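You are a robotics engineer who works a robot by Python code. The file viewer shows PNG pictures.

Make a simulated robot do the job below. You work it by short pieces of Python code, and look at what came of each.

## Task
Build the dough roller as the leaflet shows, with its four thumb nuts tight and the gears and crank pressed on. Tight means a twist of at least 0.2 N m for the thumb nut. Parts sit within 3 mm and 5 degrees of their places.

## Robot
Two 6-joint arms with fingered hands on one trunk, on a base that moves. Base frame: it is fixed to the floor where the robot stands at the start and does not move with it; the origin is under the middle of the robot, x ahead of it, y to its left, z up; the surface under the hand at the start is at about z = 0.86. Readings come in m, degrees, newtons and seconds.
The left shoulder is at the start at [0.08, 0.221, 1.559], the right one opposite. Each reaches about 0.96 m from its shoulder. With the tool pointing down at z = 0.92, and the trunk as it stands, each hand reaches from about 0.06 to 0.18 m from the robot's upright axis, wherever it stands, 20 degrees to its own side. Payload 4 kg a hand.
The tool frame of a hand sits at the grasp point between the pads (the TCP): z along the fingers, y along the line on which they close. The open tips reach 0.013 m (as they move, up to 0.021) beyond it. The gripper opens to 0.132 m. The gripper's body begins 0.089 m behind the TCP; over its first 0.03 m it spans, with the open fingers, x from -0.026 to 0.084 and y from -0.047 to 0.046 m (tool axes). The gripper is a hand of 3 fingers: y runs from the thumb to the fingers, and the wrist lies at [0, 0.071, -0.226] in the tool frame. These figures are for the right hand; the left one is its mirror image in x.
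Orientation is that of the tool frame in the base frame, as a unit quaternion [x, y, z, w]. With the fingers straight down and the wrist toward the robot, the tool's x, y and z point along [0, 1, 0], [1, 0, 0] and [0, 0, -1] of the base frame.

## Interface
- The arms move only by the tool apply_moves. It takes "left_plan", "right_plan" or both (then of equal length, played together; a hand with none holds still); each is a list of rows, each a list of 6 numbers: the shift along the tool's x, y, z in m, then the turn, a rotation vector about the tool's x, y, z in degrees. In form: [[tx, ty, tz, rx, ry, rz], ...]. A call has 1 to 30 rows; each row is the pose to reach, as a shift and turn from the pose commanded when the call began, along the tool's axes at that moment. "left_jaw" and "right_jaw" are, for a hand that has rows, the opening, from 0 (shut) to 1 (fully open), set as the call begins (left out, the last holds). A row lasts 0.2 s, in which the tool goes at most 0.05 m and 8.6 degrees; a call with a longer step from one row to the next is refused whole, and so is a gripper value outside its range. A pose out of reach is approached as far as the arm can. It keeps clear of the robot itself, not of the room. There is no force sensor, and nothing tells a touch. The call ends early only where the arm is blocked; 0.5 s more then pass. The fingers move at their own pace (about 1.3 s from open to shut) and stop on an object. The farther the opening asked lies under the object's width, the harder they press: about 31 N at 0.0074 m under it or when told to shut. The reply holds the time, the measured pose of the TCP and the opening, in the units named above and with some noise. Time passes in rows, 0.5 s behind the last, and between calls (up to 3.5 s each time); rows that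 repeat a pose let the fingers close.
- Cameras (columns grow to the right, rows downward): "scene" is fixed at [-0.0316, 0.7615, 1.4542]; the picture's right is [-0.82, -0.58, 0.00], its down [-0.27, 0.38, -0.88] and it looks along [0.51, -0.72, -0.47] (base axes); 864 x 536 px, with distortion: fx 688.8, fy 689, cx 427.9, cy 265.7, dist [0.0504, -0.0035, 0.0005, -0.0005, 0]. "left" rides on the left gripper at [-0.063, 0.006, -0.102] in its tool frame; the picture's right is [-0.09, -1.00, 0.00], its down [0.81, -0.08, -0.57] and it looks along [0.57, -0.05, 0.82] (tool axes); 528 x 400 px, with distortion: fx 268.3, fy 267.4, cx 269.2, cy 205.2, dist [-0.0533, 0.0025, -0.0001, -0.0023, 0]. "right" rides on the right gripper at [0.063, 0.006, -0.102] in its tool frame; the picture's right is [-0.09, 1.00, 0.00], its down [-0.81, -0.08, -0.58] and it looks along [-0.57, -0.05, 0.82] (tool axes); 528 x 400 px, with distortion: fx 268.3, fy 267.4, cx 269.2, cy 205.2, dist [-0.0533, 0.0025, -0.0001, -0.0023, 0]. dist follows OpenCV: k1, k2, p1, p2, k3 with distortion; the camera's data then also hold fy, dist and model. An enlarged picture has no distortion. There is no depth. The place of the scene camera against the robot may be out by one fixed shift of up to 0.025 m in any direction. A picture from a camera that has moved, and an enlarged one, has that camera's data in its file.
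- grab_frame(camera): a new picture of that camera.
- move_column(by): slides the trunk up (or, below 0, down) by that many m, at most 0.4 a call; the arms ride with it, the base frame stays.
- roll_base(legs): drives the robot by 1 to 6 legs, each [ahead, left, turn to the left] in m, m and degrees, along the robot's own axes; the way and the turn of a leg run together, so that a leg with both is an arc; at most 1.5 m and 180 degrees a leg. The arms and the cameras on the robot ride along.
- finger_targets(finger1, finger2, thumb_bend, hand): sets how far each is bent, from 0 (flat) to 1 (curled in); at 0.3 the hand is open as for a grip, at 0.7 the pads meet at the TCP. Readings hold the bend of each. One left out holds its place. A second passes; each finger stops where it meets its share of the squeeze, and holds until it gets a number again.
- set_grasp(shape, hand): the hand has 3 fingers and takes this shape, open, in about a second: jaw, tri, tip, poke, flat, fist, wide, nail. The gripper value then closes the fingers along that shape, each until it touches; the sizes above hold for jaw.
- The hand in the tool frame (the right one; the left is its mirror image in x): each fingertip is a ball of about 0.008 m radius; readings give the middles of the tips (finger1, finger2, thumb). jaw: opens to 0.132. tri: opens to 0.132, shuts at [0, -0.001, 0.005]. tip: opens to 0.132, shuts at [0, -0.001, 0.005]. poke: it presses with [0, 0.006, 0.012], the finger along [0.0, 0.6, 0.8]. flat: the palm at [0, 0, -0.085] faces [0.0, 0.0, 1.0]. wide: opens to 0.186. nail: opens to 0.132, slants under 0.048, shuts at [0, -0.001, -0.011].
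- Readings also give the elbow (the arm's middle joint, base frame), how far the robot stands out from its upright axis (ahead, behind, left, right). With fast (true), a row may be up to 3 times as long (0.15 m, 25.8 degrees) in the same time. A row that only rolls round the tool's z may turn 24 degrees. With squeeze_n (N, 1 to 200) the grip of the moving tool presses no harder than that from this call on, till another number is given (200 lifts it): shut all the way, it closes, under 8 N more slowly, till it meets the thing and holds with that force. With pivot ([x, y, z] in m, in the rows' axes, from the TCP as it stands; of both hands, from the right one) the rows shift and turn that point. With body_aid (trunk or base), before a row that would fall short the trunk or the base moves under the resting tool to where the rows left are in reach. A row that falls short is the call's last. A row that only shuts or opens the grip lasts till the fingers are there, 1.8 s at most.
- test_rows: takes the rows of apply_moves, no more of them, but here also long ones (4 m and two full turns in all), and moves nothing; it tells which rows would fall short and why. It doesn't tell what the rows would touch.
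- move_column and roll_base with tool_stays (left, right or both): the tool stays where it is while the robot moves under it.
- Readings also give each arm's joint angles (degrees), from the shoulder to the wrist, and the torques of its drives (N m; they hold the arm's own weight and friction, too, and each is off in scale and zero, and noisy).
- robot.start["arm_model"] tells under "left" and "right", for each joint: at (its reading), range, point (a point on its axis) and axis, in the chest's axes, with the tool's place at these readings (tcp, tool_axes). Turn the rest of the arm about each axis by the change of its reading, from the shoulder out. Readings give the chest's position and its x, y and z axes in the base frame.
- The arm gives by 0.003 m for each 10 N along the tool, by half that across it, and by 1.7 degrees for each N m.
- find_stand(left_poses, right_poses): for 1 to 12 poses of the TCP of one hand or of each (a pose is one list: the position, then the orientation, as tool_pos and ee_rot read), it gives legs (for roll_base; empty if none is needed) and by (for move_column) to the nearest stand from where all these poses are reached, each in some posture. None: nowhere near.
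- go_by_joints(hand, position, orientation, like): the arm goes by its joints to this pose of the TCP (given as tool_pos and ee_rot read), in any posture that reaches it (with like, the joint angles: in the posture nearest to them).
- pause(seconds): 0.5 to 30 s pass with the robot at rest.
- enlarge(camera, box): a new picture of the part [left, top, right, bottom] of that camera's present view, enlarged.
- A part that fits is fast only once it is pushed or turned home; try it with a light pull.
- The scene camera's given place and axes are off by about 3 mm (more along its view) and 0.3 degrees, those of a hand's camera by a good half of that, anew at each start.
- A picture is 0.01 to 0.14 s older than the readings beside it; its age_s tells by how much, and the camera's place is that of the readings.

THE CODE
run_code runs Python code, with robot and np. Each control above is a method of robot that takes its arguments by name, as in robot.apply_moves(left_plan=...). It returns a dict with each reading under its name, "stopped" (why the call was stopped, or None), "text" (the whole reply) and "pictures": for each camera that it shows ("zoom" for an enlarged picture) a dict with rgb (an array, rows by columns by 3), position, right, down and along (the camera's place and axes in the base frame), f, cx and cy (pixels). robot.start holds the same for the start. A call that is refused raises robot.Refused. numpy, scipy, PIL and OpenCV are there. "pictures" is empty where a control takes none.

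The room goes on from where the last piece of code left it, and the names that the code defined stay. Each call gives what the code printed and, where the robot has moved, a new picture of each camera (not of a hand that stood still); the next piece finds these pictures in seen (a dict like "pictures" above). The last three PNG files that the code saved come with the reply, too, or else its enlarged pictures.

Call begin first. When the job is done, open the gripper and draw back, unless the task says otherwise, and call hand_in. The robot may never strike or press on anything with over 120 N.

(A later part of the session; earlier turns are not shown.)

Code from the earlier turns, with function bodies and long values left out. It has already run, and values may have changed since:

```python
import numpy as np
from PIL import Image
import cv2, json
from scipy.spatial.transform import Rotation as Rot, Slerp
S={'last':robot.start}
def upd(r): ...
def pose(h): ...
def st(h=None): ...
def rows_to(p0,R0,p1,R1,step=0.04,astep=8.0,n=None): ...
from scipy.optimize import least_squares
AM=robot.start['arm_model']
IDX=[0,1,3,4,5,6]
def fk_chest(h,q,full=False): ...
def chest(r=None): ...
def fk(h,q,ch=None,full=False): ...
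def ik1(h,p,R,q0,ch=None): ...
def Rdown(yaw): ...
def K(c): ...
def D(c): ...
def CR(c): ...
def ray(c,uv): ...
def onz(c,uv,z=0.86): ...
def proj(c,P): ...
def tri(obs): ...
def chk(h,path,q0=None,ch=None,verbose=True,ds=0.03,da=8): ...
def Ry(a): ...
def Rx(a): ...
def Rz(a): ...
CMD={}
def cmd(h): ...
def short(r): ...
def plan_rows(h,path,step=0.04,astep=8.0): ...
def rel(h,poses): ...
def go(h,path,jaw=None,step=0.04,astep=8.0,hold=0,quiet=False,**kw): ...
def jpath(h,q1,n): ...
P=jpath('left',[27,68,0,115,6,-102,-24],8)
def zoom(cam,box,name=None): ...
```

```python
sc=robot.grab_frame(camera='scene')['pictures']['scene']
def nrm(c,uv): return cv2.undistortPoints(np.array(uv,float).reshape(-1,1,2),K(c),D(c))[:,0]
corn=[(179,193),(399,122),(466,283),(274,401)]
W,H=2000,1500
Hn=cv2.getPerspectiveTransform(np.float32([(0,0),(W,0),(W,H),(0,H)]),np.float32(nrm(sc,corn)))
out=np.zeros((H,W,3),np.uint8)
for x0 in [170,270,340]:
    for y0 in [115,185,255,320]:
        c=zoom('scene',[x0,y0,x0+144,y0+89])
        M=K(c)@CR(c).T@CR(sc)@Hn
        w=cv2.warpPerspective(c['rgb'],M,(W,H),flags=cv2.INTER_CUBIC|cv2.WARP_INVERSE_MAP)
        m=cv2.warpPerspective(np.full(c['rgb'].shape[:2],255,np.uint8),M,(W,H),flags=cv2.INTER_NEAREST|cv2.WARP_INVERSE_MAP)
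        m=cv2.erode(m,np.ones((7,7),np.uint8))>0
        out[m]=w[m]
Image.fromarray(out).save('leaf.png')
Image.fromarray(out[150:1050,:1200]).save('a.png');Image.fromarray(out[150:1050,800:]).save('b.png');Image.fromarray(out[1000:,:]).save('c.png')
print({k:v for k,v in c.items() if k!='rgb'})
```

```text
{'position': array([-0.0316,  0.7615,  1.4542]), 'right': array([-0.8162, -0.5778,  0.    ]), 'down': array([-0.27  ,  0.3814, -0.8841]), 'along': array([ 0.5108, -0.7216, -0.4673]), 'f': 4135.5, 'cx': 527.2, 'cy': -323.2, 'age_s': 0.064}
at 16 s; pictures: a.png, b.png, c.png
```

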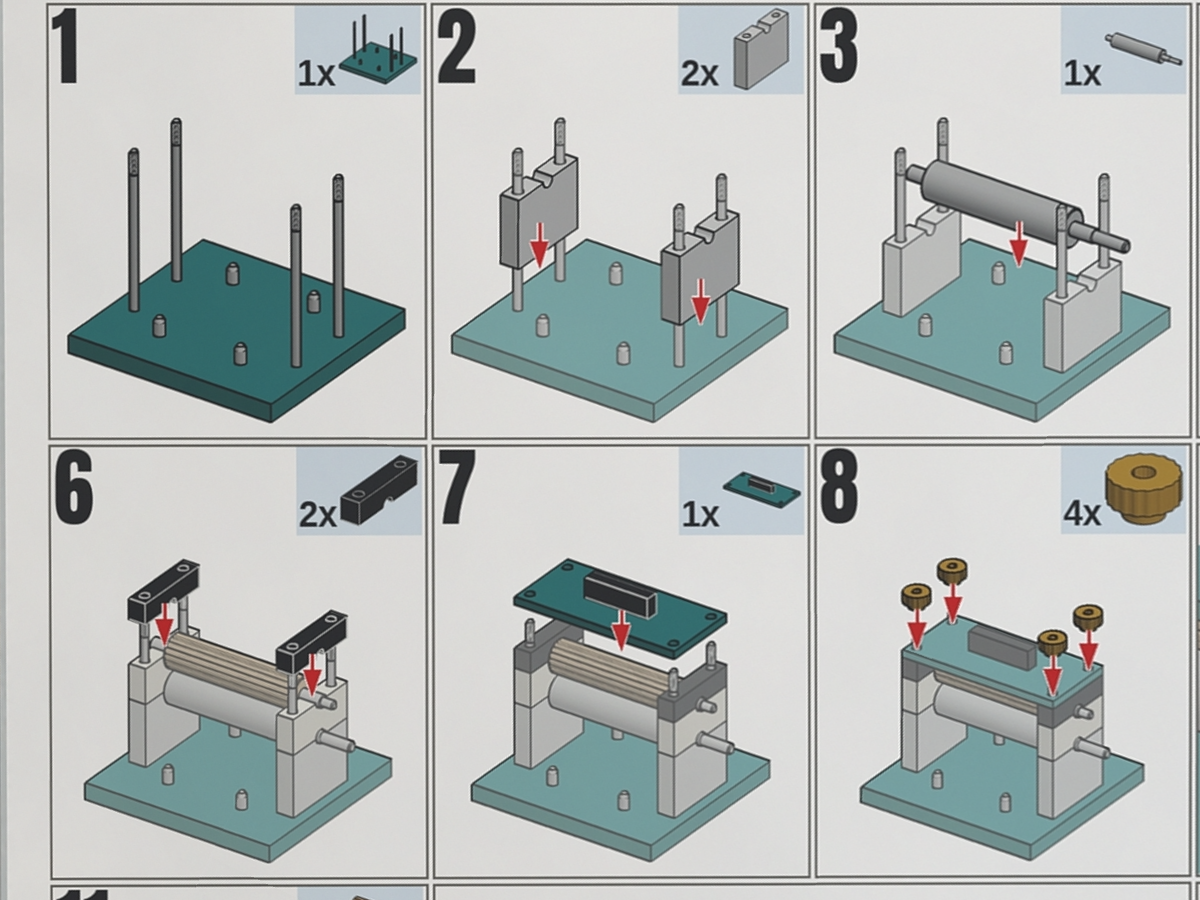

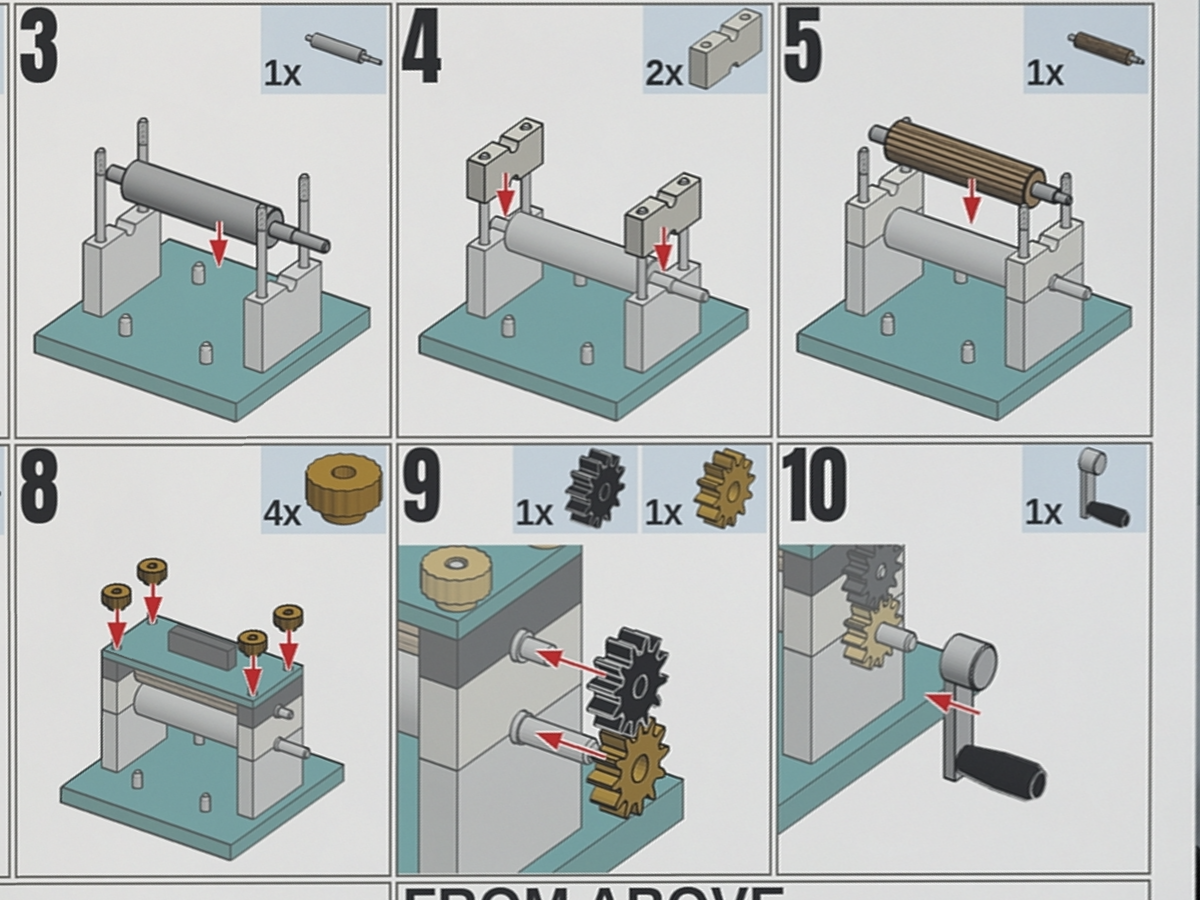

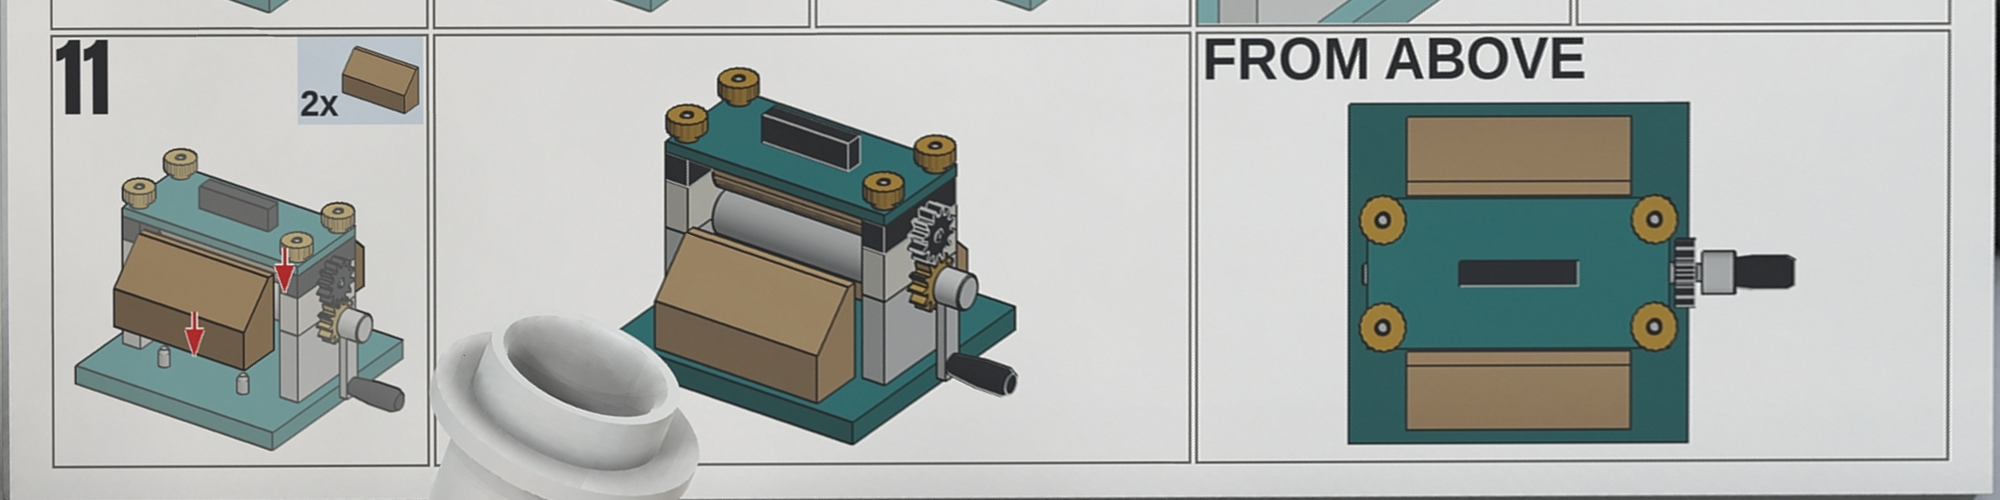

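```python
def ikall(h,p,R,ch=None,seeds=None):
    sols=[]
    for s in seeds or [[0,0,0,100,0,-70,q7] for q7 in (-150,-60,60,150)]:
        q,e=ik1(h,np.array(p,float),R,s,ch)
        if e<0.5 and not any(np.abs(q-x).max()<2 for x in sols): sols.append(q)
    return sols
def margin(h,q):
    rng=np.array(AM[h]['range'])[IDX]; return np.min(np.minimum(q[IDX]-rng[:,0],rng[:,1]-q[IDX]))
for yaw in [60,90,110,130,150,170]:
    print('yaw',yaw)
    for z in [0.87,0.95,1.03,1.1,1.2]:
        print('  z',z,[ (max([int(margin('right',q)) for q in ikall('right',(x,-0.22,z),Rdown(yaw),seeds=[[0,0,0,100,-30,-80,-yaw]])] or [-1])) for x in [0.2,0.3,0.4,0.5,0.6,0.7,0.8]])
```

```text
yaw 60
  z 0.87 [7, 6, 7, 12, -1, -1, -1]
  z 0.95 [-1, -1, -1, 0, 8, -1, -1]
  z 1.03 [-1, -1, -1, -1, -1, -1, -1]
  z 1.1 [-1, -1, -1, -1, -1, 1, -1]
  z 1.2 [-1, -1, -1, -1, -1, -1, -1]
yaw 90
  z 0.87 [19, 21, 23, 26, 36, -1, -1]
  z 0.95 [9, 11, 13, 16, 22, -1, -1]
  z 1.03 [-1, 1, 2, 6, 11, 23, -1]
  z 1.1 [-1, -1, -1, -1, 3, 13, -1]
  z 1.2 [-1, -1, -1, -1, -1, 3, -1]
yaw 110
  z 0.87 [28, 34, 36, 38, 45, -1, -1]
  z 0.95 [20, 24, 25, 28, 33, 27, -1]
  z 1.03 [8, 14, 15, 18, 23, 32, -1]
  z 1.1 [-1, 4, 6, 9, 14, 23, -1]
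  z 1.2 [-1, -1, -1, -1, 3, 12, 27]
yaw 130
  z 0.87 [25, 38, 50, 51, 54, -1, -1]
  z 0.95 [20, 27, 37, 40, 44, 41, -1]
  z 1.03 [6, 13, 24, 29, 33, 42, -1]
  z 1.1 [-1, 3, 15, 19, 24, 33, 21]
  z 1.2 [-1, -1, 1, 5, 12, 21, 36]
yaw 150
  z 0.87 [22, 35, 42, 39, 41, -1, -1]
  z 0.95 [17, 25, 35, 32, 32, 37, -1]
  z 1.03 [5, 11, 22, 26, 27, 29, -1]
  z 1.1 [-1, 1, 13, 22, 22, 25, 31]
  z 1.2 [-1, -1, 2, 12, 17, 20, 25]
yaw 170
  z 0.87 [20, 16, 11, 9, 10, 13, -1]
  z 0.95 [14, 11, 7, 6, 6, 8, -1]
  z 1.03 [5, 8, 5, 4, 4, 5, 10]
  z 1.1 [-1, 0, 3, 2, 2, 3, 5]
  z 1.2 [-1, -1, 0, 0, 0, 1, 3]
at 16 s; pictures: none, as the robot has not moved
```

```python
def qnow(h): return np.array(S['last'][h+'_joint angles'],float)
tgt=(np.array([0.52,-0.40,1.2]),Rdown(140))
q,e=ik1('right',*tgt,[0,0,0,110,-20,-90,-140]); print(q,e)
P=jpath('right',q,20)
for p,R in P[::3]: print(p,R.as_matrix()[:,2].round(2))
if e<0.5 and min(p[2] for p,R in P)>1.16:
    go('right',P); go('right',tgt)
```

```text
[  19.0976   16.2465    0.      118.8633  -13.3618  -96.8736 -165.3271] 2.0918280119232772e-07
[ 0.6456 -0.2437  1.1841] [ 0.88  0.07 -0.47]
[ 0.6443 -0.2399  1.1952] [ 0.84  0.26 -0.48]
[ 0.6323 -0.2434  1.1979] [ 0.73  0.39 -0.56]
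[ 0.6123 -0.2582  1.1947] [ 0.58  0.45 -0.68]
[ 0.587  -0.2864  1.1894] [ 0.4   0.42 -0.82]
[ 0.5594 -0.3279  1.1872] [ 0.22  0.29 -0.93]
[ 0.5321 -0.3804  1.1928] [ 0.05  0.08 -1.  ]
right at [ 0.5211 -0.3974  1.1985] err mm [-2.4  2.2  1.5] deg [-0.3 -0.1 -0.1] gap 0.1318 q [18.8, 15.5, 0.0, 120.0, -13.8, -96.8, -165.2]
right at [ 0.517  -0.3988  1.2021] err mm [-3.   1.2  2.1] deg [-0.4 -0.  -0.1] gap 0.1318 q [19.1, 15.5, 0.0, 120.8, -13.6, -97.6, -165.6]
at 22 s; pictures: scene, right
```

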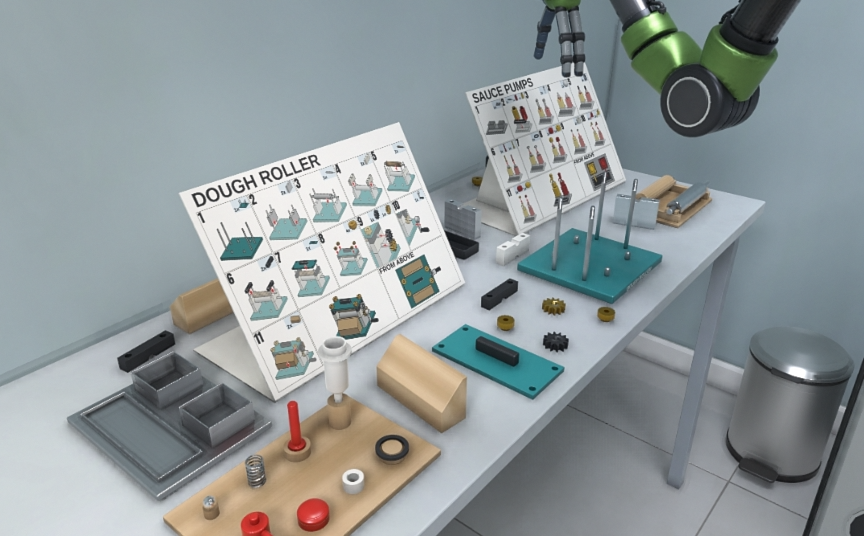

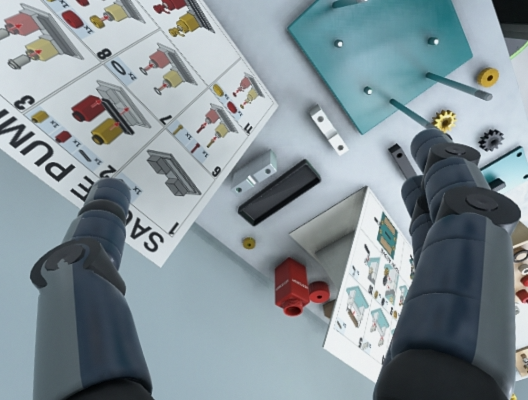

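```python
def frame(cam='right'):
    r=robot.grab_frame(camera=cam); upd(r); return r['pictures'][cam]
V={}
V['s1']=frame()
print(robot.grab_frame(camera='right').keys())
for n,uv in dict(leaf2top=(162,267),leaf1top=(322,347)).items():
    print(n,tri([(V['s1'],uv),(sc,(466,92) if n=='leaf2top' else (399,122))]))
CMD.pop('right')
tgt=(np.array([0.66,-0.12,1.25]),Rdown(165))
e,q=chk('right',[tgt])
if e<1: go('right',tgt); V['s2']=frame()
```

```text
dict_keys(['stopped', 'text', 'taken', 'pictures'])
leaf2top (array([ 0.6851, -0.3782,  1.1261]), [0.9, 0.9])
leaf1top (array([ 0.6721, -0.1461,  1.1248]), [2.1, 2.1])
   [ 0.66 -0.12  1.25] q [ -13.   35.    0.   97.  -18.  -95. -159.] err 0.0 margin 7.0
right at [ 0.6605 -0.1204  1.2474] err mm [ 0.5 -0.4 -2.6] deg [ 0.1 -0.1  0.2] gap 0.1318 q [-12.8, 34.4, 0.0, 98.5, -17.3, -95.6, -159.8]
at 25 s; pictures: scene, right
```

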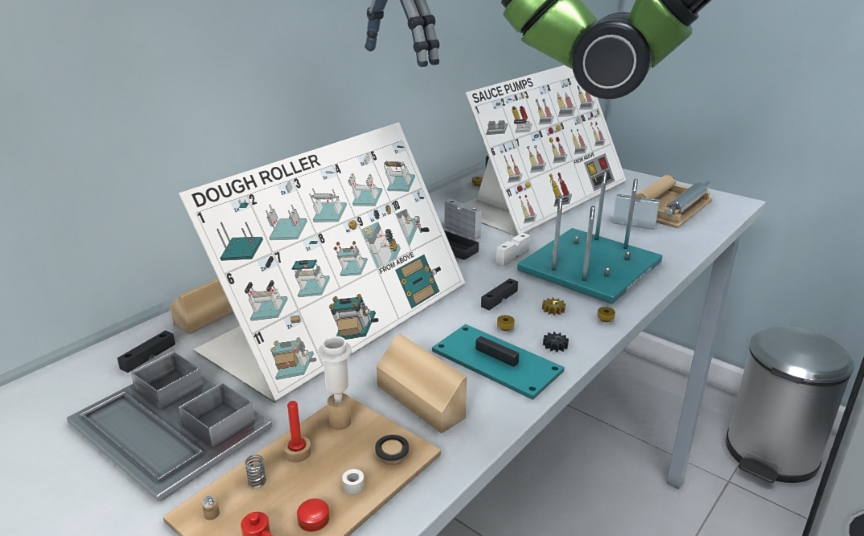

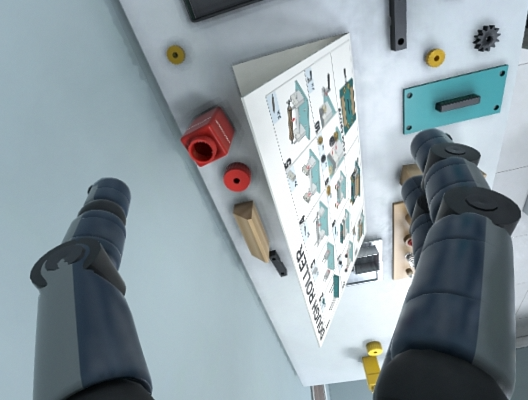

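```python
c=zoom('right',[290,300,430,400],'a.png')
CMD.pop('right')
tgt=(np.array([0.66,-0.62,1.27]),Rdown(130))
e,q=chk('right',[tgt])
if e<1: go('right',tgt); V['s3']=frame()
```

```text
[ 0.66 -0.62  1.27] q [  33.   52.    0.   67.  -11.  -81. -165.] err 0.0 margin 6.0
right at [ 0.6576 -0.6209  1.2734] err mm [-2.4 -0.9  3.4] deg [ 0.1 -0.2 -0. ] gap 0.1318 q [33.2, 51.7, 0.0, 69.6, -10.7, -82.3, -165.5]
at 29 s; pictures: scene, right, a.png
```

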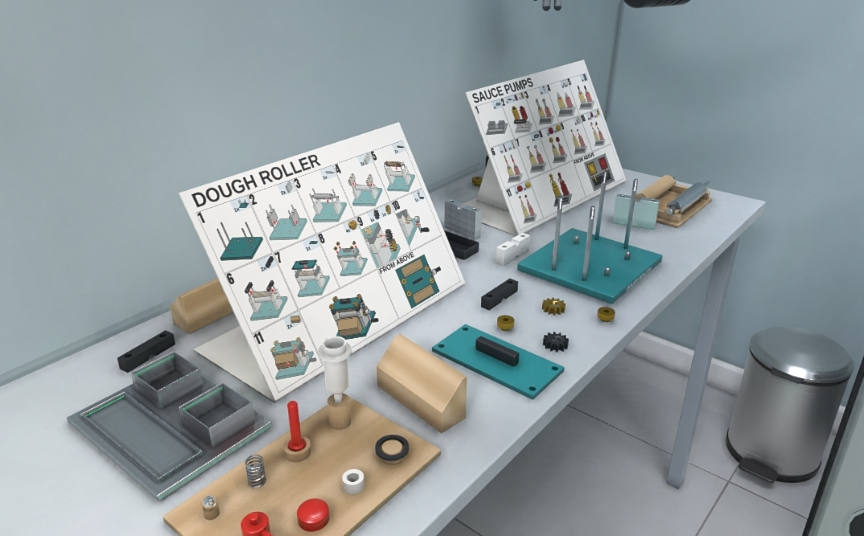

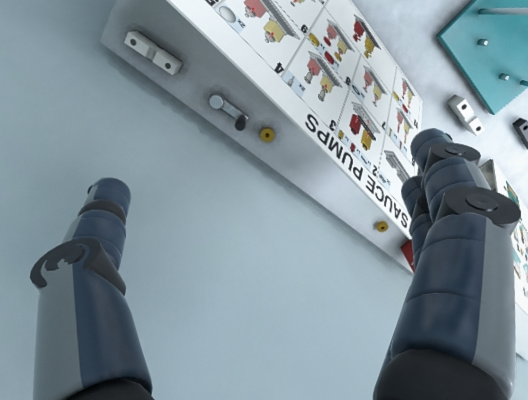

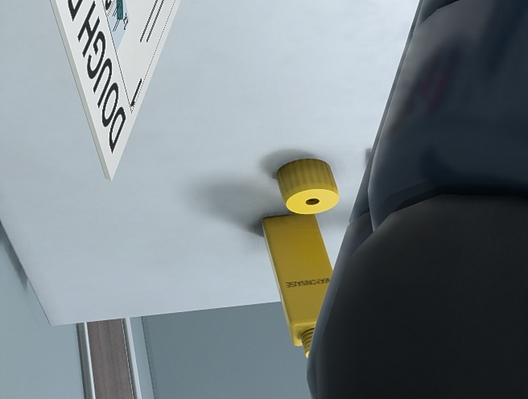

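```python
V['s3z']=zoom('right',[90,0,310,166],'a.png')
c=V['s3']
for n,uv,z in [('spacer',(152,53),0.89),('crankhub',(215,101),0.88),('nut4',(267,135),0.875),('nut3',(381,227),0.875),('corner',(101,40),0.86),('edge2',(400,262),0.86)]:
    print(n,onz(c,uv,z))
c=V['s2']
for n,uv,z in [('nut3',(176,55),0.875),('redcap',(237,177),0.89),('wedge2',(252,230),0.9),('cap2',(278,263),0.875),('edge',(120,0),0.86),('edge2',(303,385),0.86),('leafbase',(232,66),0.86)]:
    print(n,onz(c,uv,z))
print(tri([(V['s2'],(321,347)),(sc,(179,193))]))
print(tri([(V['s2'],(242,97)),(sc,(399,122))]))
CMD.pop('right')
tgt=(np.array([0.66,-0.72,1.25]),Rdown(110))
e,q=chk('right',[tgt])
if e<1: go('right',tgt); V['s4']=frame()
zoom('scene',[430,40,790,260],'b.png');
```

```text
spacer [ 0.7478 -0.7865  0.89  ]
crankhub [ 0.7608 -0.6662  0.88  ]
nut4 [ 0.7619 -0.5532  0.875 ]
nut3 [ 0.7936 -0.1927  0.875 ]
corner [ 0.7854 -0.8751  0.86  ]
edge2 [ 0.8556 -0.0338  0.86  ]
nut3 [ 0.7904 -0.1893  0.875 ]
redcap [0.7849 0.0387 0.89  ]
wedge2 [0.8051 0.1671 0.9   ]
cap2 [0.794  0.3127 0.875 ]
edge [ 0.8355 -0.2861  0.86  ]
edge2 [0.9532 1.1278 0.86  ]
leafbase [ 0.7168 -0.1424  0.86  ]
(array([0.7084, 0.2704, 1.124 ]), [3.0, 3.0])
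(array([ 0.6725, -0.1421,  1.1248]), [3.9, 3.9])
   [ 0.66 -0.72  1.25] q [  38.   67.    0.   33.  -22.  -67. -145.] err 0.0 margin 11.0
right at [ 0.6613 -0.7177  1.2461] err mm [ 1.3  2.3 -3.9] deg [-0.2  0.4 -0.3] gap 0.1318 q [37.8, 66.3, 0.0, 35.3, -22.0, -68.0, -145.5]
at 30 s; pictures: scene, right, a.png, b.png
```

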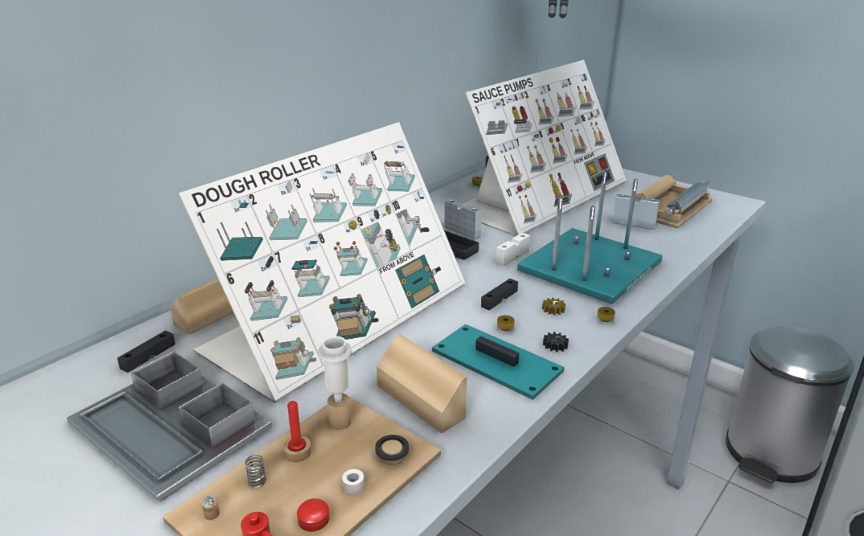

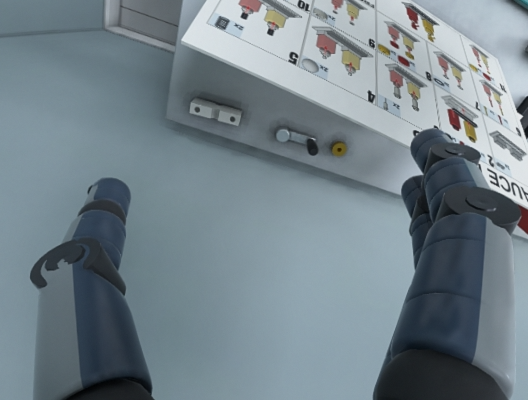

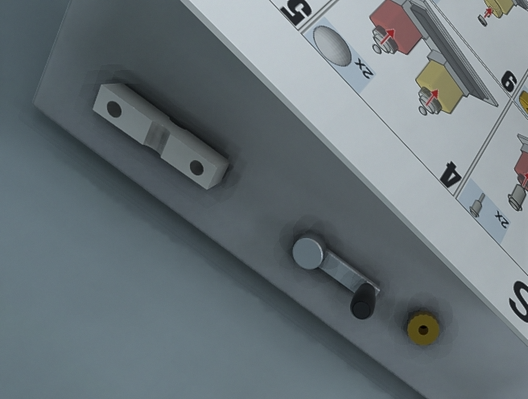

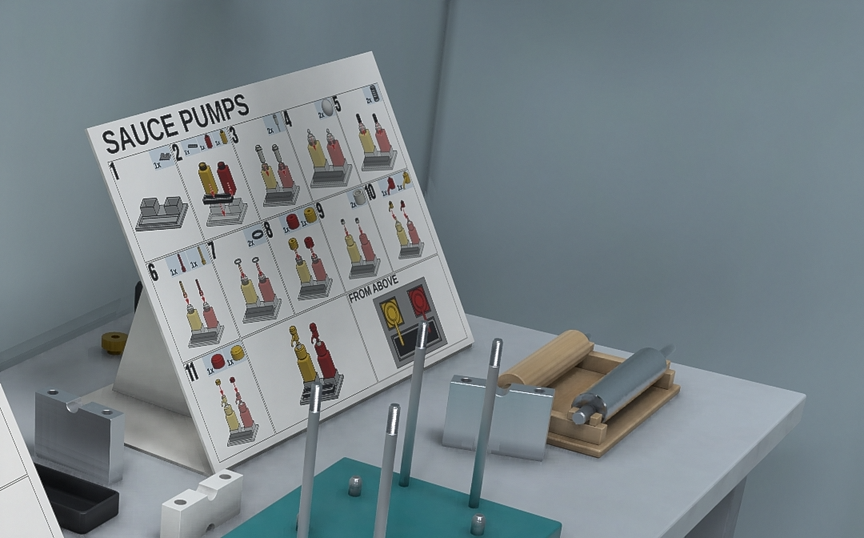

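```python
CMD.pop('right')
tgt=(np.array([0.42,-0.42,1.15]),Rdown(135))
go('right',[(np.array([0.52,-0.55,1.25]),Rdown(125)),tgt])
robot.pause(seconds=1)
P=[];Q=[]
for i in range(12):
    c=robot.grab_frame(camera='right')['pictures']['right']; P.append(c['position']); Q.append(np.r_[c['right'],c['along']])
print(np.array(P)); print(np.std(Q,0))
P=[];Q=[]
for i in range(6):
    r=upd(robot.pause(seconds=0.5)); P.append(r['right_tool_pos']); Q.append(r['right_ee_rot']); print(r['right_tool_pos'],r['right_ee_rot'],r['right_joint angles'],r['right_joint torques'],r['chest position'])
print(robot.grab_frame(camera='right')['text'])
```

```text
right at [ 0.4175 -0.4191  1.154 ] err mm [-2.5  0.9  4. ] deg [-0.1 -0.1  0.3] gap 0.1318 q [27.6, -0.2, 0.0, 131.3, -10.8, -92.1, -167.0]
[[ 0.368  -0.4616  1.2552]
 [ 0.368  -0.4616  1.2552]
 [ 0.368  -0.4616  1.2552]
 [ 0.368  -0.4616  1.2552]
 [ 0.368  -0.4616  1.2552]
 [ 0.368  -0.4616  1.2552]
 [ 0.368  -0.4616  1.2552]
 [ 0.368  -0.4616  1.2552]
 [ 0.368  -0.4616  1.2552]
 [ 0.368  -0.4616  1.2552]
 [ 0.368  -0.4616  1.2552]
 [ 0.368  -0.4616  1.2552]]
[0. 0. 0. 0. 0. 0.]
[0.4174, -0.419, 1.1532] [-0.385, 0.923, -0.001, 0.001] [27.8, -0.2, 0.0, 131.2, -10.8, -92.0, -167.1] [0.76, 6.73, -1.22, 6.69, -0.22, 0.56, -0.24] [0.0045, 0.0005, 1.5579]
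[0.4174, -0.4191, 1.1532] [-0.385, 0.923, -0.001, 0.001] [27.8, -0.2, 0.0, 131.2, -10.8, -92.0, -167.1] [0.76, 7.31, -1.2, 6.84, -0.18, 0.6, -0.22] [0.0046, 0.0004, 1.5579]
[0.4174, -0.4191, 1.1532] [-0.385, 0.923, -0.001, 0.001] [27.8, -0.2, 0.0, 131.2, -10.8, -92.0, -167.1] [1.8, 6.96, -1.2, 6.19, -0.2, 0.57, -0.25] [0.0046, 0.0004, 1.5579]
[0.4174, -0.4191, 1.1532] [-0.385, 0.923, -0.001, 0.001] [27.8, -0.2, 0.0, 131.2, -10.8, -92.0, -167.1] [1.51, 7.36, -2.02, 6.65, -0.29, 0.48, -0.24] [0.0046, 0.0005, 1.5579]
[0.4174, -0.4191, 1.1532] [-0.385, 0.923, -0.001, 0.001] [27.8, -0.2, 0.0, 131.2, -10.8, -92.0, -167.1] [0.89, 6.83, -1.89, 6.46, -0.23, 0.55, -0.26] [0.0046, 0.0005, 1.5579]
[0.4174, -0.4191, 1.1532] [-0.385, 0.923, -0.001, 0.001] [27.8, -0.2, 0.0, 131.2, -10.8, -92.0, -167.1] [1.12, 6.43, -1.71, 6.75, -0.28, 0.52, -0.31] [0.0046, 0.0005, 1.5579]
taken
at 37 s; pictures: scene, right
```

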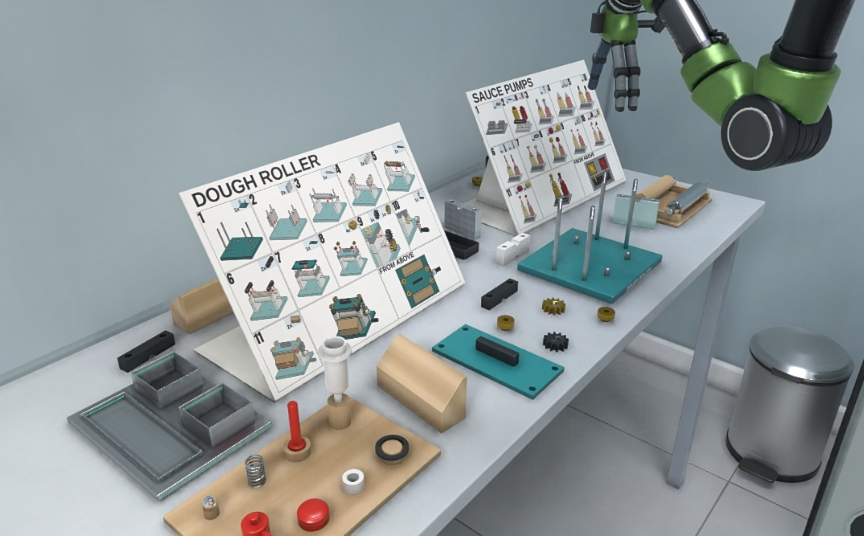

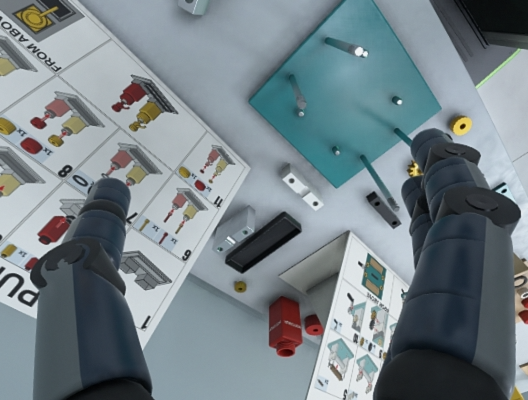

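```python
import pickle
def hires(cam='right',n=2,box=None):
    c0=robot.grab_frame(camera=cam)['pictures'][cam]; Hh,Ww=c0['rgb'].shape[:2]
    x0,y0,x1,y1=box or (0,0,Ww,Hh)
    w=(x1-x0)/n; h=(y1-y0)/n; tiles=[]
    for i in range(n):
        for j in range(n):
            tiles.append(zoom(cam,[max(0,x0+i*w-6),max(0,y0+j*h-5),min(Ww,x0+(i+1)*w+6),min(Hh,y0+(j+1)*h+5)]))
    f=np.mean([t['f'] for t in tiles]); s=f/c0['f']
    c={k:c0[k] for k in ['position','right','down','along']}; c.update(f=f,cx=(c0['cx']-x0)*s,cy=(c0['cy']-y0)*s)
    W_,H_=int((x1-x0)*s),int((y1-y0)*s); out=np.zeros((H_,W_,3),np.uint8)
    for t in tiles:
        M=K(t)@np.linalg.inv(K(c))
        wv=cv2.warpPerspective(t['rgb'],M,(W_,H_),flags=cv2.INTER_CUBIC|cv2.WARP_INVERSE_MAP,borderMode=cv2.BORDER_REPLICATE)
        m=cv2.warpPerspective(np.full(t['rgb'].shape[:2],255,np.uint8),M,(W_,H_),flags=cv2.INTER_NEAREST|cv2.WARP_INVERSE_MAP)>0
        out[m]=wv[m]
    c['rgb']=out; c['cam']=cam
    if cam!='scene': c['tool']=pose(cam)
    return c
def settle(t=0.5): return upd(robot.pause(seconds=t))
CAL=[]
def Rt(yaw,tx=0,ty=0): return Rdown(yaw)*Rot.from_euler('xy',[tx,ty],degrees=True)
views=[((0.42,-0.42,1.15),Rt(135)),((0.42,-0.55,1.12),Rt(110,0,-10)),((0.44,-0.60,1.10),Rt(85,0,-25)),((0.46,-0.52,1.12),Rt(100,15,0)),((0.48,-0.62,1.15),Rt(125,0,15)),
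((0.44,-0.62,1.12),Rt(125,-15,-15)),((0.42,-0.45,1.12),Rt(65,0,-35)),((0.46,-0.40,1.12),Rt(120,20,-10)),((0.50,-0.45,1.16),Rt(140,-15,10)),((0.40,-0.40,1.10),Rt(100,0,-15))]
chk('right',views)
```

```text
[ 0.42 -0.42  1.15] q [  27.    0.    0.  130.  -11.  -92. -166.] err 0.0 margin 6.0
   [ 0.42 -0.55  1.12] q [  45.    7.    0.  115.   -9.  -82. -153.] err 0.0 margin 8.0
   [ 0.44 -0.6   1.1 ] q [  48.    7.    0.  109.  -15.  -72. -125.] err 0.0 margin 26.0
   [ 0.46 -0.52  1.12] q [  26.    6.    0.  112.  -42.  -81. -134.] err 0.0 margin 34.0
   [ 0.48 -0.62  1.15] q [  37.   25.    0.   94.  -23.  -83. -172.] err 0.6 margin 0.0
   [ 0.44 -0.62  1.12] q [  54.   26.    0.   89.   13.  -89. -172.] err 3.6 margin 0.0
   [ 0.42 -0.45  1.12] q [ 24. -13.   0. 130. -41. -85. -84.] err 0.0 margin 6.0
   [ 0.46 -0.4   1.12] q [  14.  -11.    0.  128.  -37.  -68. -130.] err 0.0 margin 18.0
   [ 0.5  -0.45  1.16] q [  23.   22.    0.  103.  -16. -103. -172.] err 1.6 margin 0.0
   [ 0.4 -0.4  1.1] q [  25.  -12.    0.  131.  -24.  -84. -125.] err 0.0 margin 5.0
at 37 s; pictures: none, as the robot has not moved
```

```python
views[4]=((0.48,-0.62,1.15),Rt(118,0,15)); views[5]=((0.44,-0.62,1.12),Rt(115,-15,-15)); views[8]=((0.50,-0.45,1.16),Rt(132,-15,10))
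def mv(h,p,R,**kw):
    CMD.pop(h,None); return go(h,(np.array(p,float),R),**kw)
for p,R in views:
    if not mv('right',p,R,quiet=True): break
    settle(1.0); CAL.append(hires('right',2))
print(len(CAL),CAL[0]['rgb'].shape,CAL[0]['f'])
th=[cv2.resize(c['rgb'],(330,250),interpolation=cv2.INTER_AREA) for c in CAL]
while len(th)<12: th.append(np.zeros_like(th[0]))
Image.fromarray(np.vstack([np.hstack(th[i:i+4]) for i in (0,4,8)])).save('a.png')
for c in CAL:
    p,R=c['tool']; print(R.inv().apply(c['position']-p),R.inv().apply(c['along']),R.inv().apply(c['right']))
```

```text
10 (707, 933, 3) 474.5
[ 0.0634  0.0061 -0.102 ] [-0.5725 -0.0549  0.8181] [-0.0943  0.9956  0.0008]
[ 0.0622  0.0067 -0.1021] [-0.572  -0.0522  0.8186] [-0.0923  0.9958 -0.001 ]
[ 0.0648  0.0062 -0.1016] [-0.5724 -0.0536  0.8182] [-0.0929  0.9957  0.0002]
[ 0.0634  0.0059 -0.1016] [-0.5719 -0.0539  0.8185] [-0.0934  0.9957  0.0003]
[ 0.063   0.0048 -0.103 ] [-0.5722 -0.056   0.8182] [-0.0947  0.9955  0.002 ]
[ 0.063   0.0056 -0.1031] [-0.5704 -0.0547  0.8195] [-0.0912  0.9958  0.0029]
[ 0.0636  0.0062 -0.1018] [-0.573  -0.0525  0.8179] [-0.0919  0.9958 -0.0005]
[ 0.0644  0.0059 -0.1022] [-0.574  -0.0541  0.8171] [-0.0934  0.9956  0.0003]
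[ 0.0631  0.0053 -0.1005] [-0.5737 -0.0511  0.8176] [-0.0919  0.9957 -0.0023]
[ 0.0619  0.0061 -0.101 ] [-0.572  -0.0525  0.8185] [-0.0927  0.9957 -0.0009]
at 65 s; pictures: scene, right, a.png
```

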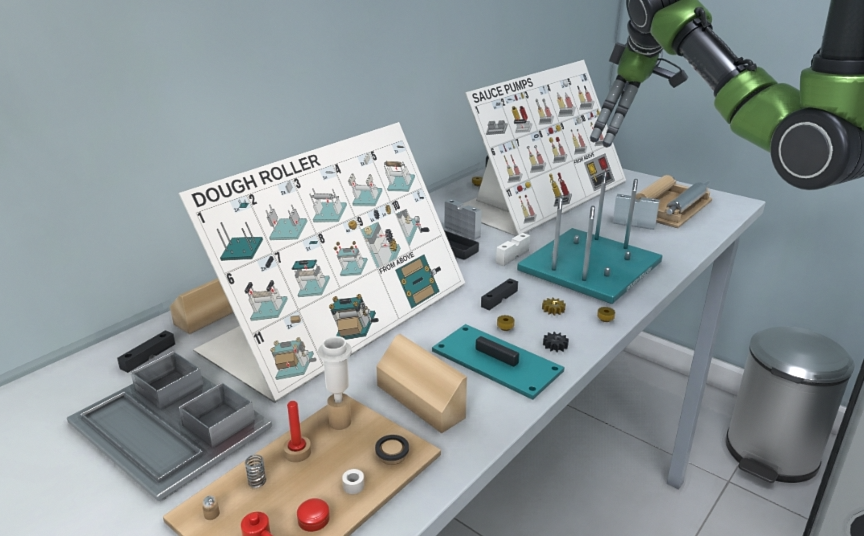

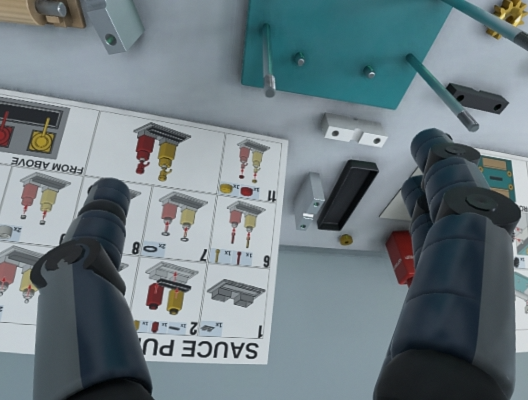

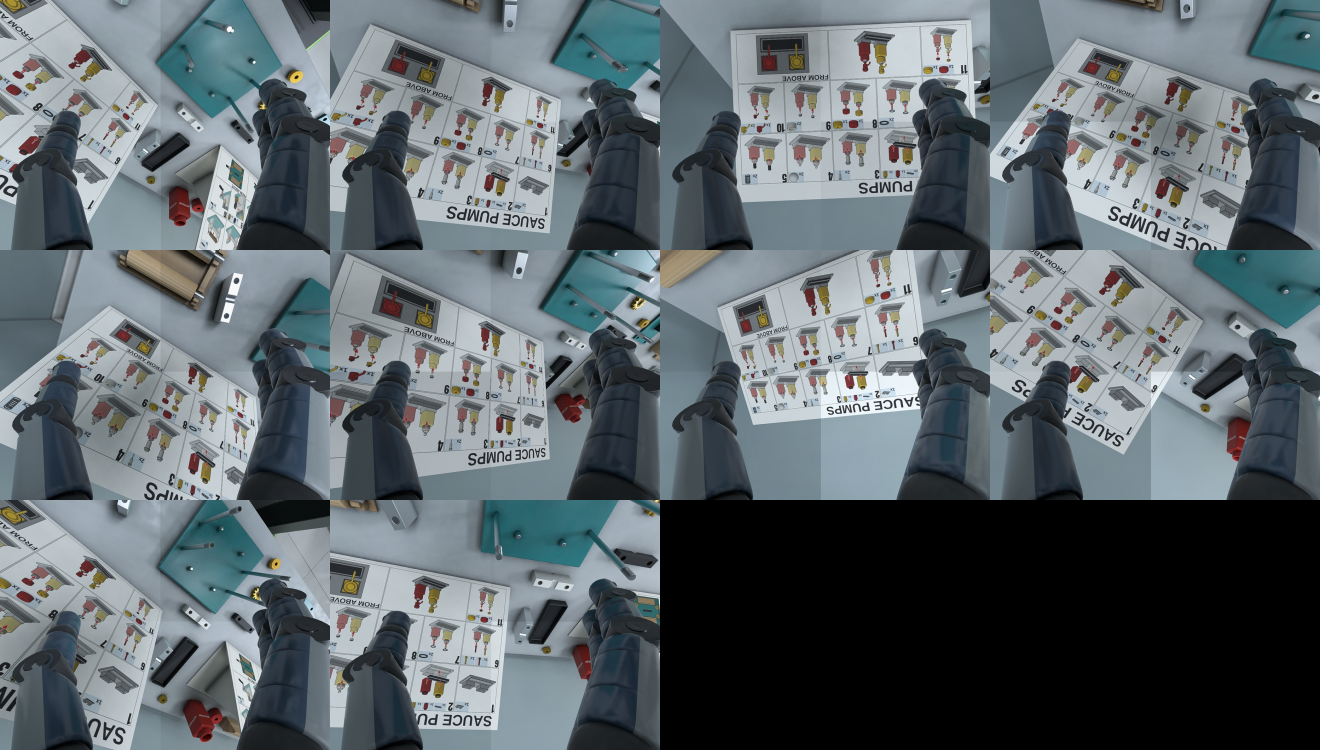

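```python
sift=cv2.SIFT_create(3000)
def gray(c): return cv2.cvtColor(c['rgb'],cv2.COLOR_RGB2GRAY)
k1,d1=sift.detectAndCompute(gray(CAL[1]),None); k2,d2=sift.detectAndCompute(gray(CAL[3]),None); k3,d3=sift.detectAndCompute(gray(CAL[2]),None)
pts=[]
for (kb,db,cb) in [(k2,d2,CAL[3]),(k3,d3,CAL[2])]:
    for m,n in cv2.BFMatcher().knnMatch(d1,db,k=2):
        if m.distance<0.7*n.distance:
            P,e=tri([(CAL[1],k1[m.queryIdx].pt),(cb,kb[m.trainIdx].pt)])
            if max(e)<2 and 0.5<P[0]<0.7 and -0.8<P[1]<-0.37 and 0.88<P[2]<1.13: pts.append(P)
pts=np.array(pts); 
for it in range(4):
    m=pts.mean(0); nrmv=np.linalg.svd(pts-m)[2][2]; d=(pts-m)@nrmv; pts=pts[np.abs(d)<2.2*d.std()]
if nrmv[0]>0: nrmv=-nrmv
print(len(pts),m,nrmv,d.std())
eu=np.cross([0,0,1],nrmv); eu/=np.linalg.norm(eu); ev=np.cross(eu,nrmv)
print(eu,ev)
res=0.0005; W_,H_=900,660
O=m-eu*(m[1]+0.355)/eu[1]; O=O+ev*(1.135-O[2])/ev[2]
def rect(c,O,eu,ev,res,W_,H_):
    M=K(c)@CR(c).T@np.c_[eu*res,ev*res,O-c['position']]
    return cv2.warpPerspective(c['rgb'],M,(W_,H_),flags=cv2.INTER_CUBIC|cv2.WARP_INVERSE_MAP),M
SCH=hires('scene',2,(450,50,640,240))
RE=[rect(c,O,eu,ev,res,W_,H_) for c in CAL+[SCH]]
Image.fromarray(np.hstack([RE[2][0],RE[-1][0]])[::2,::2]).save('a.png')
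```

```text
551 [ 0.5941 -0.5737  1.008 ] [-0.8717  0.1228  0.4745] 0.006855240117989931
[-0.1394 -0.9902  0.    ] [-0.4698  0.0662 -0.8803]
at 65 s; pictures: a.png
```

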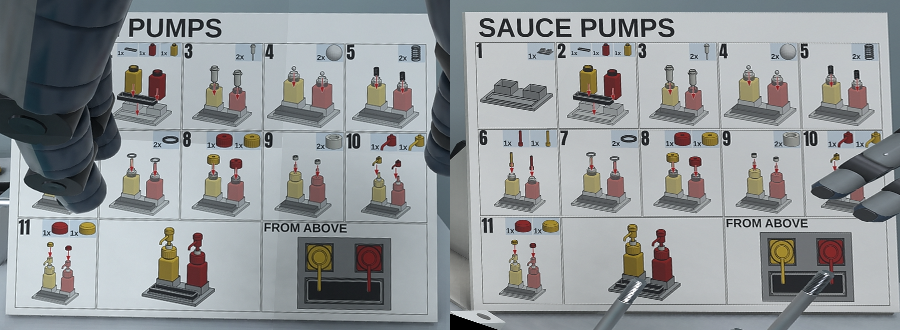

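```python
def hp(im):
    g=cv2.cvtColor(im,cv2.COLOR_RGB2GRAY).astype(np.float32); g=np.log(g+10)
    return cv2.GaussianBlur(g,(0,0),1.5)-cv2.GaussianBlur(g,(0,0),8)
def hmap(M,p): 
    p=np.c_[p,np.ones(len(p))]@M.T; return p[:,:2]/p[:,2:]
def match(ref,im,fp,rad,ps=20):
    a=[];b=[]
    for i,(x,y) in enumerate(fp):
        x=int(x);y=int(y)
        if x-ps-rad<0 or y-ps-rad<0 or x+ps+rad>=ref.shape[1] or y+ps+rad>=ref.shape[0]: continue
        s=cv2.matchTemplate(im[y-ps-rad:y+ps+rad+1,x-ps-rad:x+ps+rad+1],ref[y-ps:y+ps+1,x-ps:x+ps+1],cv2.TM_CCOEFF_NORMED)
        _,v,_,(u,w)=cv2.minMaxLoc(s)
        if v<0.8 or u in(0,2*rad) or w in(0,2*rad): continue
        du=(s[w,u-1]-s[w,u+1])/(2*(s[w,u-1]+s[w,u+1]-2*v)); dw=(s[w-1,u]-s[w+1,u])/(2*(s[w-1,u]+s[w+1,u]-2*v))
        a.append((x,y)); b.append((x+u-rad+du,y+w-rad+dw))
    return np.array(a,float),np.array(b)
ref=hp(RE[-1][0]); fp=cv2.goodFeaturesToTrack(ref,400,0.03,14)[:,0]
OBS=[]
for c,(im,M) in zip(CAL,RE):
    a,b=match(ref,hp(im),fp,30); Hh,inl=cv2.findHomography(a,b,cv2.RANSAC,2.0)
    M2=M@Hh; im2=cv2.warpPerspective(c['rgb'],M2,(W_,H_),flags=cv2.INTER_CUBIC|cv2.WARP_INVERSE_MAP)
    a,b=match(ref,hp(im2),fp,4); Hh,inl=cv2.findHomography(a,b,cv2.RANSAC,0.7); inl=inl[:,0]>0
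    OBS.append((hmap(RE[-1][1],a[inl]),hmap(M2,b[inl]))); print(inl.sum(),end=' ')
def solveBA(mode,sp=1.0,sa=0.15):
    def cams(x):
        out=[]
        for i,c in enumerate(CAL):
            if mode=='cam': p0,R0=np.array(c['position']),CR(c)
            else:
                p,R=c['tool']; p0=p+R.apply(T0p); R0=R.as_matrix()@T0R
            d=x[15+6*i:21+6*i]
            out.append((p0+R0@x[:3]/1000+d[:3]/1000, Rot.from_rotvec(d[3:],degrees=True).as_matrix()@R0@Rot.from_rotvec(x[3:6],degrees=True).as_matrix()))
        return out
    def f(x):
        sp_=SCH['position']+x[6:9]/1000; sR=CR(SCH)@Rot.from_rotvec(x[9:12],degrees=True).as_matrix()
        n=nrmv+eu*x[12]/100+ev*x[13]/100; n/=np.linalg.norm(n); dd=n@m+x[14]/1000; r=[]
        for (p,R),c,(a,b) in zip(cams(x),CAL,OBS):
            d=np.c_[a,np.ones(len(a))]@np.linalg.inv(K(SCH)).T@sR.T; P=sp_+d*((dd-n@sp_)/(d@n))[:,None]
            X=(P-p)@R@K(c).T; r.append((X[:,:2]/X[:,2:]-b).ravel()/0.4)
        dv=x[15:].reshape(-1,6)/np.array([sp]*3+[sa]*3)
        return np.concatenate(r+[dv.ravel(),x[:3]/2,x[3:6]/0.25,x[6:9]/15,x[9:12]/0.4])
    s=least_squares(f,np.zeros(15+6*len(CAL)))
    print(mode,'rms px',np.sqrt(np.mean(s.fun[:-72]**2))*0.4,'X',s.x[:6],'scene',s.x[6:12]); print(s.x[15:].reshape(-1,6).round(2))
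    cov=np.linalg.inv(s.jac.T@s.jac); print('sd',np.sqrt(np.diag(cov))[:12].round(2))
    return s.x
T0p=np.mean([c['tool'][1].inv().apply(c['position']-c['tool'][0]) for c in CAL],0)
T0R=Rot.from_matrix([c['tool'][1].as_matrix().T@CR(c) for c in CAL]).mean().as_matrix()
xa=solveBA('cam'); xb=solveBA('tool')
```

```text
133 295 269 274 255 300 324 229 162 200 cam rms px 0.09687978793950264 X [ 2.0321 -0.4891  1.2552  0.0075  0.0042 -0.1567] scene [ 3.2243 10.0731  3.332  -0.1206  0.138   0.1406]
[[-0.03 -0.07  0.61 -0.01 -0.02 -0.02]
 [ 0.04 -0.37 -0.38 -0.09 -0.04 -0.03]
 [ 1.43 -0.32  0.12 -0.03  0.02  0.07]
 [-0.29  0.36 -0.27  0.04 -0.    0.04]
 [-0.2   0.51 -0.27  0.07  0.05  0.02]
 [-0.35  0.41 -0.17  0.09 -0.03  0.03]
 [-0.12 -0.25 -0.   -0.02  0.06  0.03]
 [ 0.72  0.6  -0.24 -0.    0.05 -0.01]
 [-0.06 -0.44  0.56 -0.08 -0.07 -0.11]
 [-1.16 -0.48  0.03 -0.01 -0.01 -0.02]]
sd [0.9  1.03 1.02 0.11 0.11 0.1  2.9  4.4  2.77 0.1  0.1  0.12]
tool rms px 0.09687994792241894 X [ 1.9307 -0.4466  0.5878  0.0064  0.0419 -0.1241] scene [ 2.7677  9.6854  5.2234 -0.1722  0.1261  0.1598]
[[-0.45  0.07  0.79 -0.   -0.06 -0.09]
 [ 0.64  0.74 -0.02 -0.03  0.01  0.01]
 [ 0.32 -0.02 -0.66 -0.02  0.05  0.05]
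 [-0.53  0.11 -0.55  0.04  0.02  0.01]
 [ 0.51 -0.33  0.51 -0.04 -0.01 -0.04]
 [-0.18  0.05  0.91 -0.11 -0.    0.11]
 [-0.06 -0.16  0.14 -0.02  0.06  0.08]
 [-0.28  0.08  0.03  0.05 -0.06 -0.02]
 [-0.32 -0.55 -0.92  0.1  -0.06 -0.09]
 [ 0.33 -0.04 -0.26  0.04  0.03 -0.  ]]
sd [0.9  1.03 1.02 0.11 0.11 0.1  2.9  4.4  2.78 0.1  0.1  0.12]
at 65 s; pictures: none, as the robot has not moved
```

```python
def avgpose(c):
    p,R=c['tool']; p1=p+R.apply(T0p); R1=R.as_matrix()@T0R
    return (p1+np.array(c['position']))/2, Rot.from_matrix([R1,CR(c)]).mean().as_matrix()
CAL0=CAL; CAL=[]
for c in CAL0:
    d=dict(c); p,R=avgpose(c); d.update(position=p,right=R[:,0],down=R[:,1],along=R[:,2]); CAL.append(d)
xc=solveBA('cam',0.4,0.05)
XP=xc[:3]/1000; XR=Rot.from_rotvec(xc[3:6],degrees=True).as_matrix()
TCp=T0p+T0R@XP; TCR=T0R@XR   # camera in tool frame
print(TCp,TCR)
def setpose(c,p,R):
    d=dict(c); d.update(position=np.array(p),right=R[:,0],down=R[:,1],along=R[:,2]); return d
def fix(c,cam=None):
    cam=cam or c.get('cam')
    if c.get('fixed'): return c
    if cam=='scene':
        d=setpose(c,c['position']+xc[6:9]/1000,CR(c)@Rot.from_rotvec(xc[9:12],degrees=True).as_matrix())
    elif cam=='right':
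        c=dict(c); c.setdefault('tool',pose('right'))
        p,R=avgpose(c); d=setpose(c,p+R@XP,R@XR)
        Rt_=R@T0R.T; d['tool']=(p-Rt_@T0p,Rot.from_matrix(Rt_))
    else: d=dict(c)
    d['fixed']=True; d['cam']=cam; return d
def Z(cam,box,name=None): return fix(zoom(cam,box,name),cam)
def HR(cam='right',n=2,box=None): return fix(hires(cam,n,box))
def FR(cam='right'): return fix(frame(cam),cam)
def save(c,name,box=None,s=1,grid=0):
    im=c['rgb'] if isinstance(c,dict) else c
    x0,y0,x1,y1=box or (0,0,im.shape[1],im.shape[0])
    im=im[y0:y1,x0:x1]
    if s!=1: im=cv2.resize(im,None,fx=s,fy=s,interpolation=cv2.INTER_CUBIC)
    Image.fromarray(im).save(name)
# views of the base plate
BV=[]
for p,R in [((0.36,-0.34,1.10),Rt(120,0,15)),((0.33,-0.40,1.08),Rt(145,0,0))]:
    print(chk('right',[(p,R)])[0])
```

```text
cam rms px 0.09727688062312584 X [ 2.3142 -0.4563  0.8138 -0.004   0.0232 -0.1475] scene [ 2.7127 10.4887  4.2865 -0.1376  0.1277  0.1583]
[[-0.11 -0.02  0.71  0.   -0.04 -0.05]
 [ 0.36  0.13 -0.2  -0.05 -0.01 -0.01]
 [ 0.74 -0.19 -0.3  -0.02  0.03  0.05]
 [-0.43  0.22 -0.3   0.04  0.01  0.01]
 [ 0.15  0.06  0.13  0.01  0.01 -0.02]
 [-0.21  0.26  0.29 -0.01 -0.01  0.07]
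 [-0.3  -0.15  0.01 -0.02  0.05  0.05]
 [ 0.24  0.34 -0.    0.02 -0.01 -0.02]
 [-0.02 -0.43 -0.21  0.   -0.05 -0.09]
 [-0.42 -0.22 -0.12  0.02  0.02 -0.02]]
sd [0.43 0.52 0.51 0.05 0.05 0.04 1.33 2.07 1.29 0.04 0.04 0.06]
[ 0.063   0.0082 -0.101 ] [[-0.0905 -0.8149 -0.5725]
 [ 0.9959 -0.0733 -0.0532]
 [ 0.0014 -0.575   0.8182]]
   [ 0.36 -0.34  1.1 ] q [   6.   -9.    0.  128.  -40. -100. -146.] err 0.0 margin 15.0
1.0615266032441787e-08
   [ 0.33 -0.4   1.08] q [  30.  -20.    0.  135.   -8.  -75. -172.] err 17.7 margin 0.0
17.673424706980935
at 65 s; pictures: none, as the robot has not moved
```

```python
BV=[]
for p,R in [((0.36,-0.34,1.10),Rt(120,0,15)),((0.34,-0.29,1.09),Rt(158,0,5)),((0.33,-0.36,1.07),Rt(100,0,0))]:
    e,_=chk('right',[(p,R)],verbose=False)
    if e>1: print('skip',e); continue
    mv('right',p,R); settle(); BV.append(HR('right',3,(100,0,460,272)))
for i,c in enumerate(BV): save(c,'abc'[i]+'.png'); print(c['rgb'].shape)
```

```text
right at [ 0.3657 -0.3394  1.0991] err mm [ 5.7  0.6 -0.9] deg [ 0.2 -0.1  0.2] gap 0.1318 q [5.6, -8.6, 0.0, 128.2, -40.3, -100.3, -145.5]
right at [ 0.3391 -0.2889  1.0907] err mm [-0.9  1.1  0.7] deg [-0.3  0.1 -0.2] gap 0.1318 q [6.5, -25.3, 0.0, 140.5, -14.4, -77.3, -167.8]
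right at [ 0.3313 -0.3595  1.071 ] err mm [1.3 0.5 1. ] deg [-0.   0.1  0.1] gap 0.1318 q [16.5, -18.1, 0.0, 132.5, -35.1, -93.1, -125.3]
(1031, 1364, 3)
(1031, 1364, 3)
(1031, 1364, 3)
at 72 s; pictures: scene, right, a.png, b.png, c.png
```

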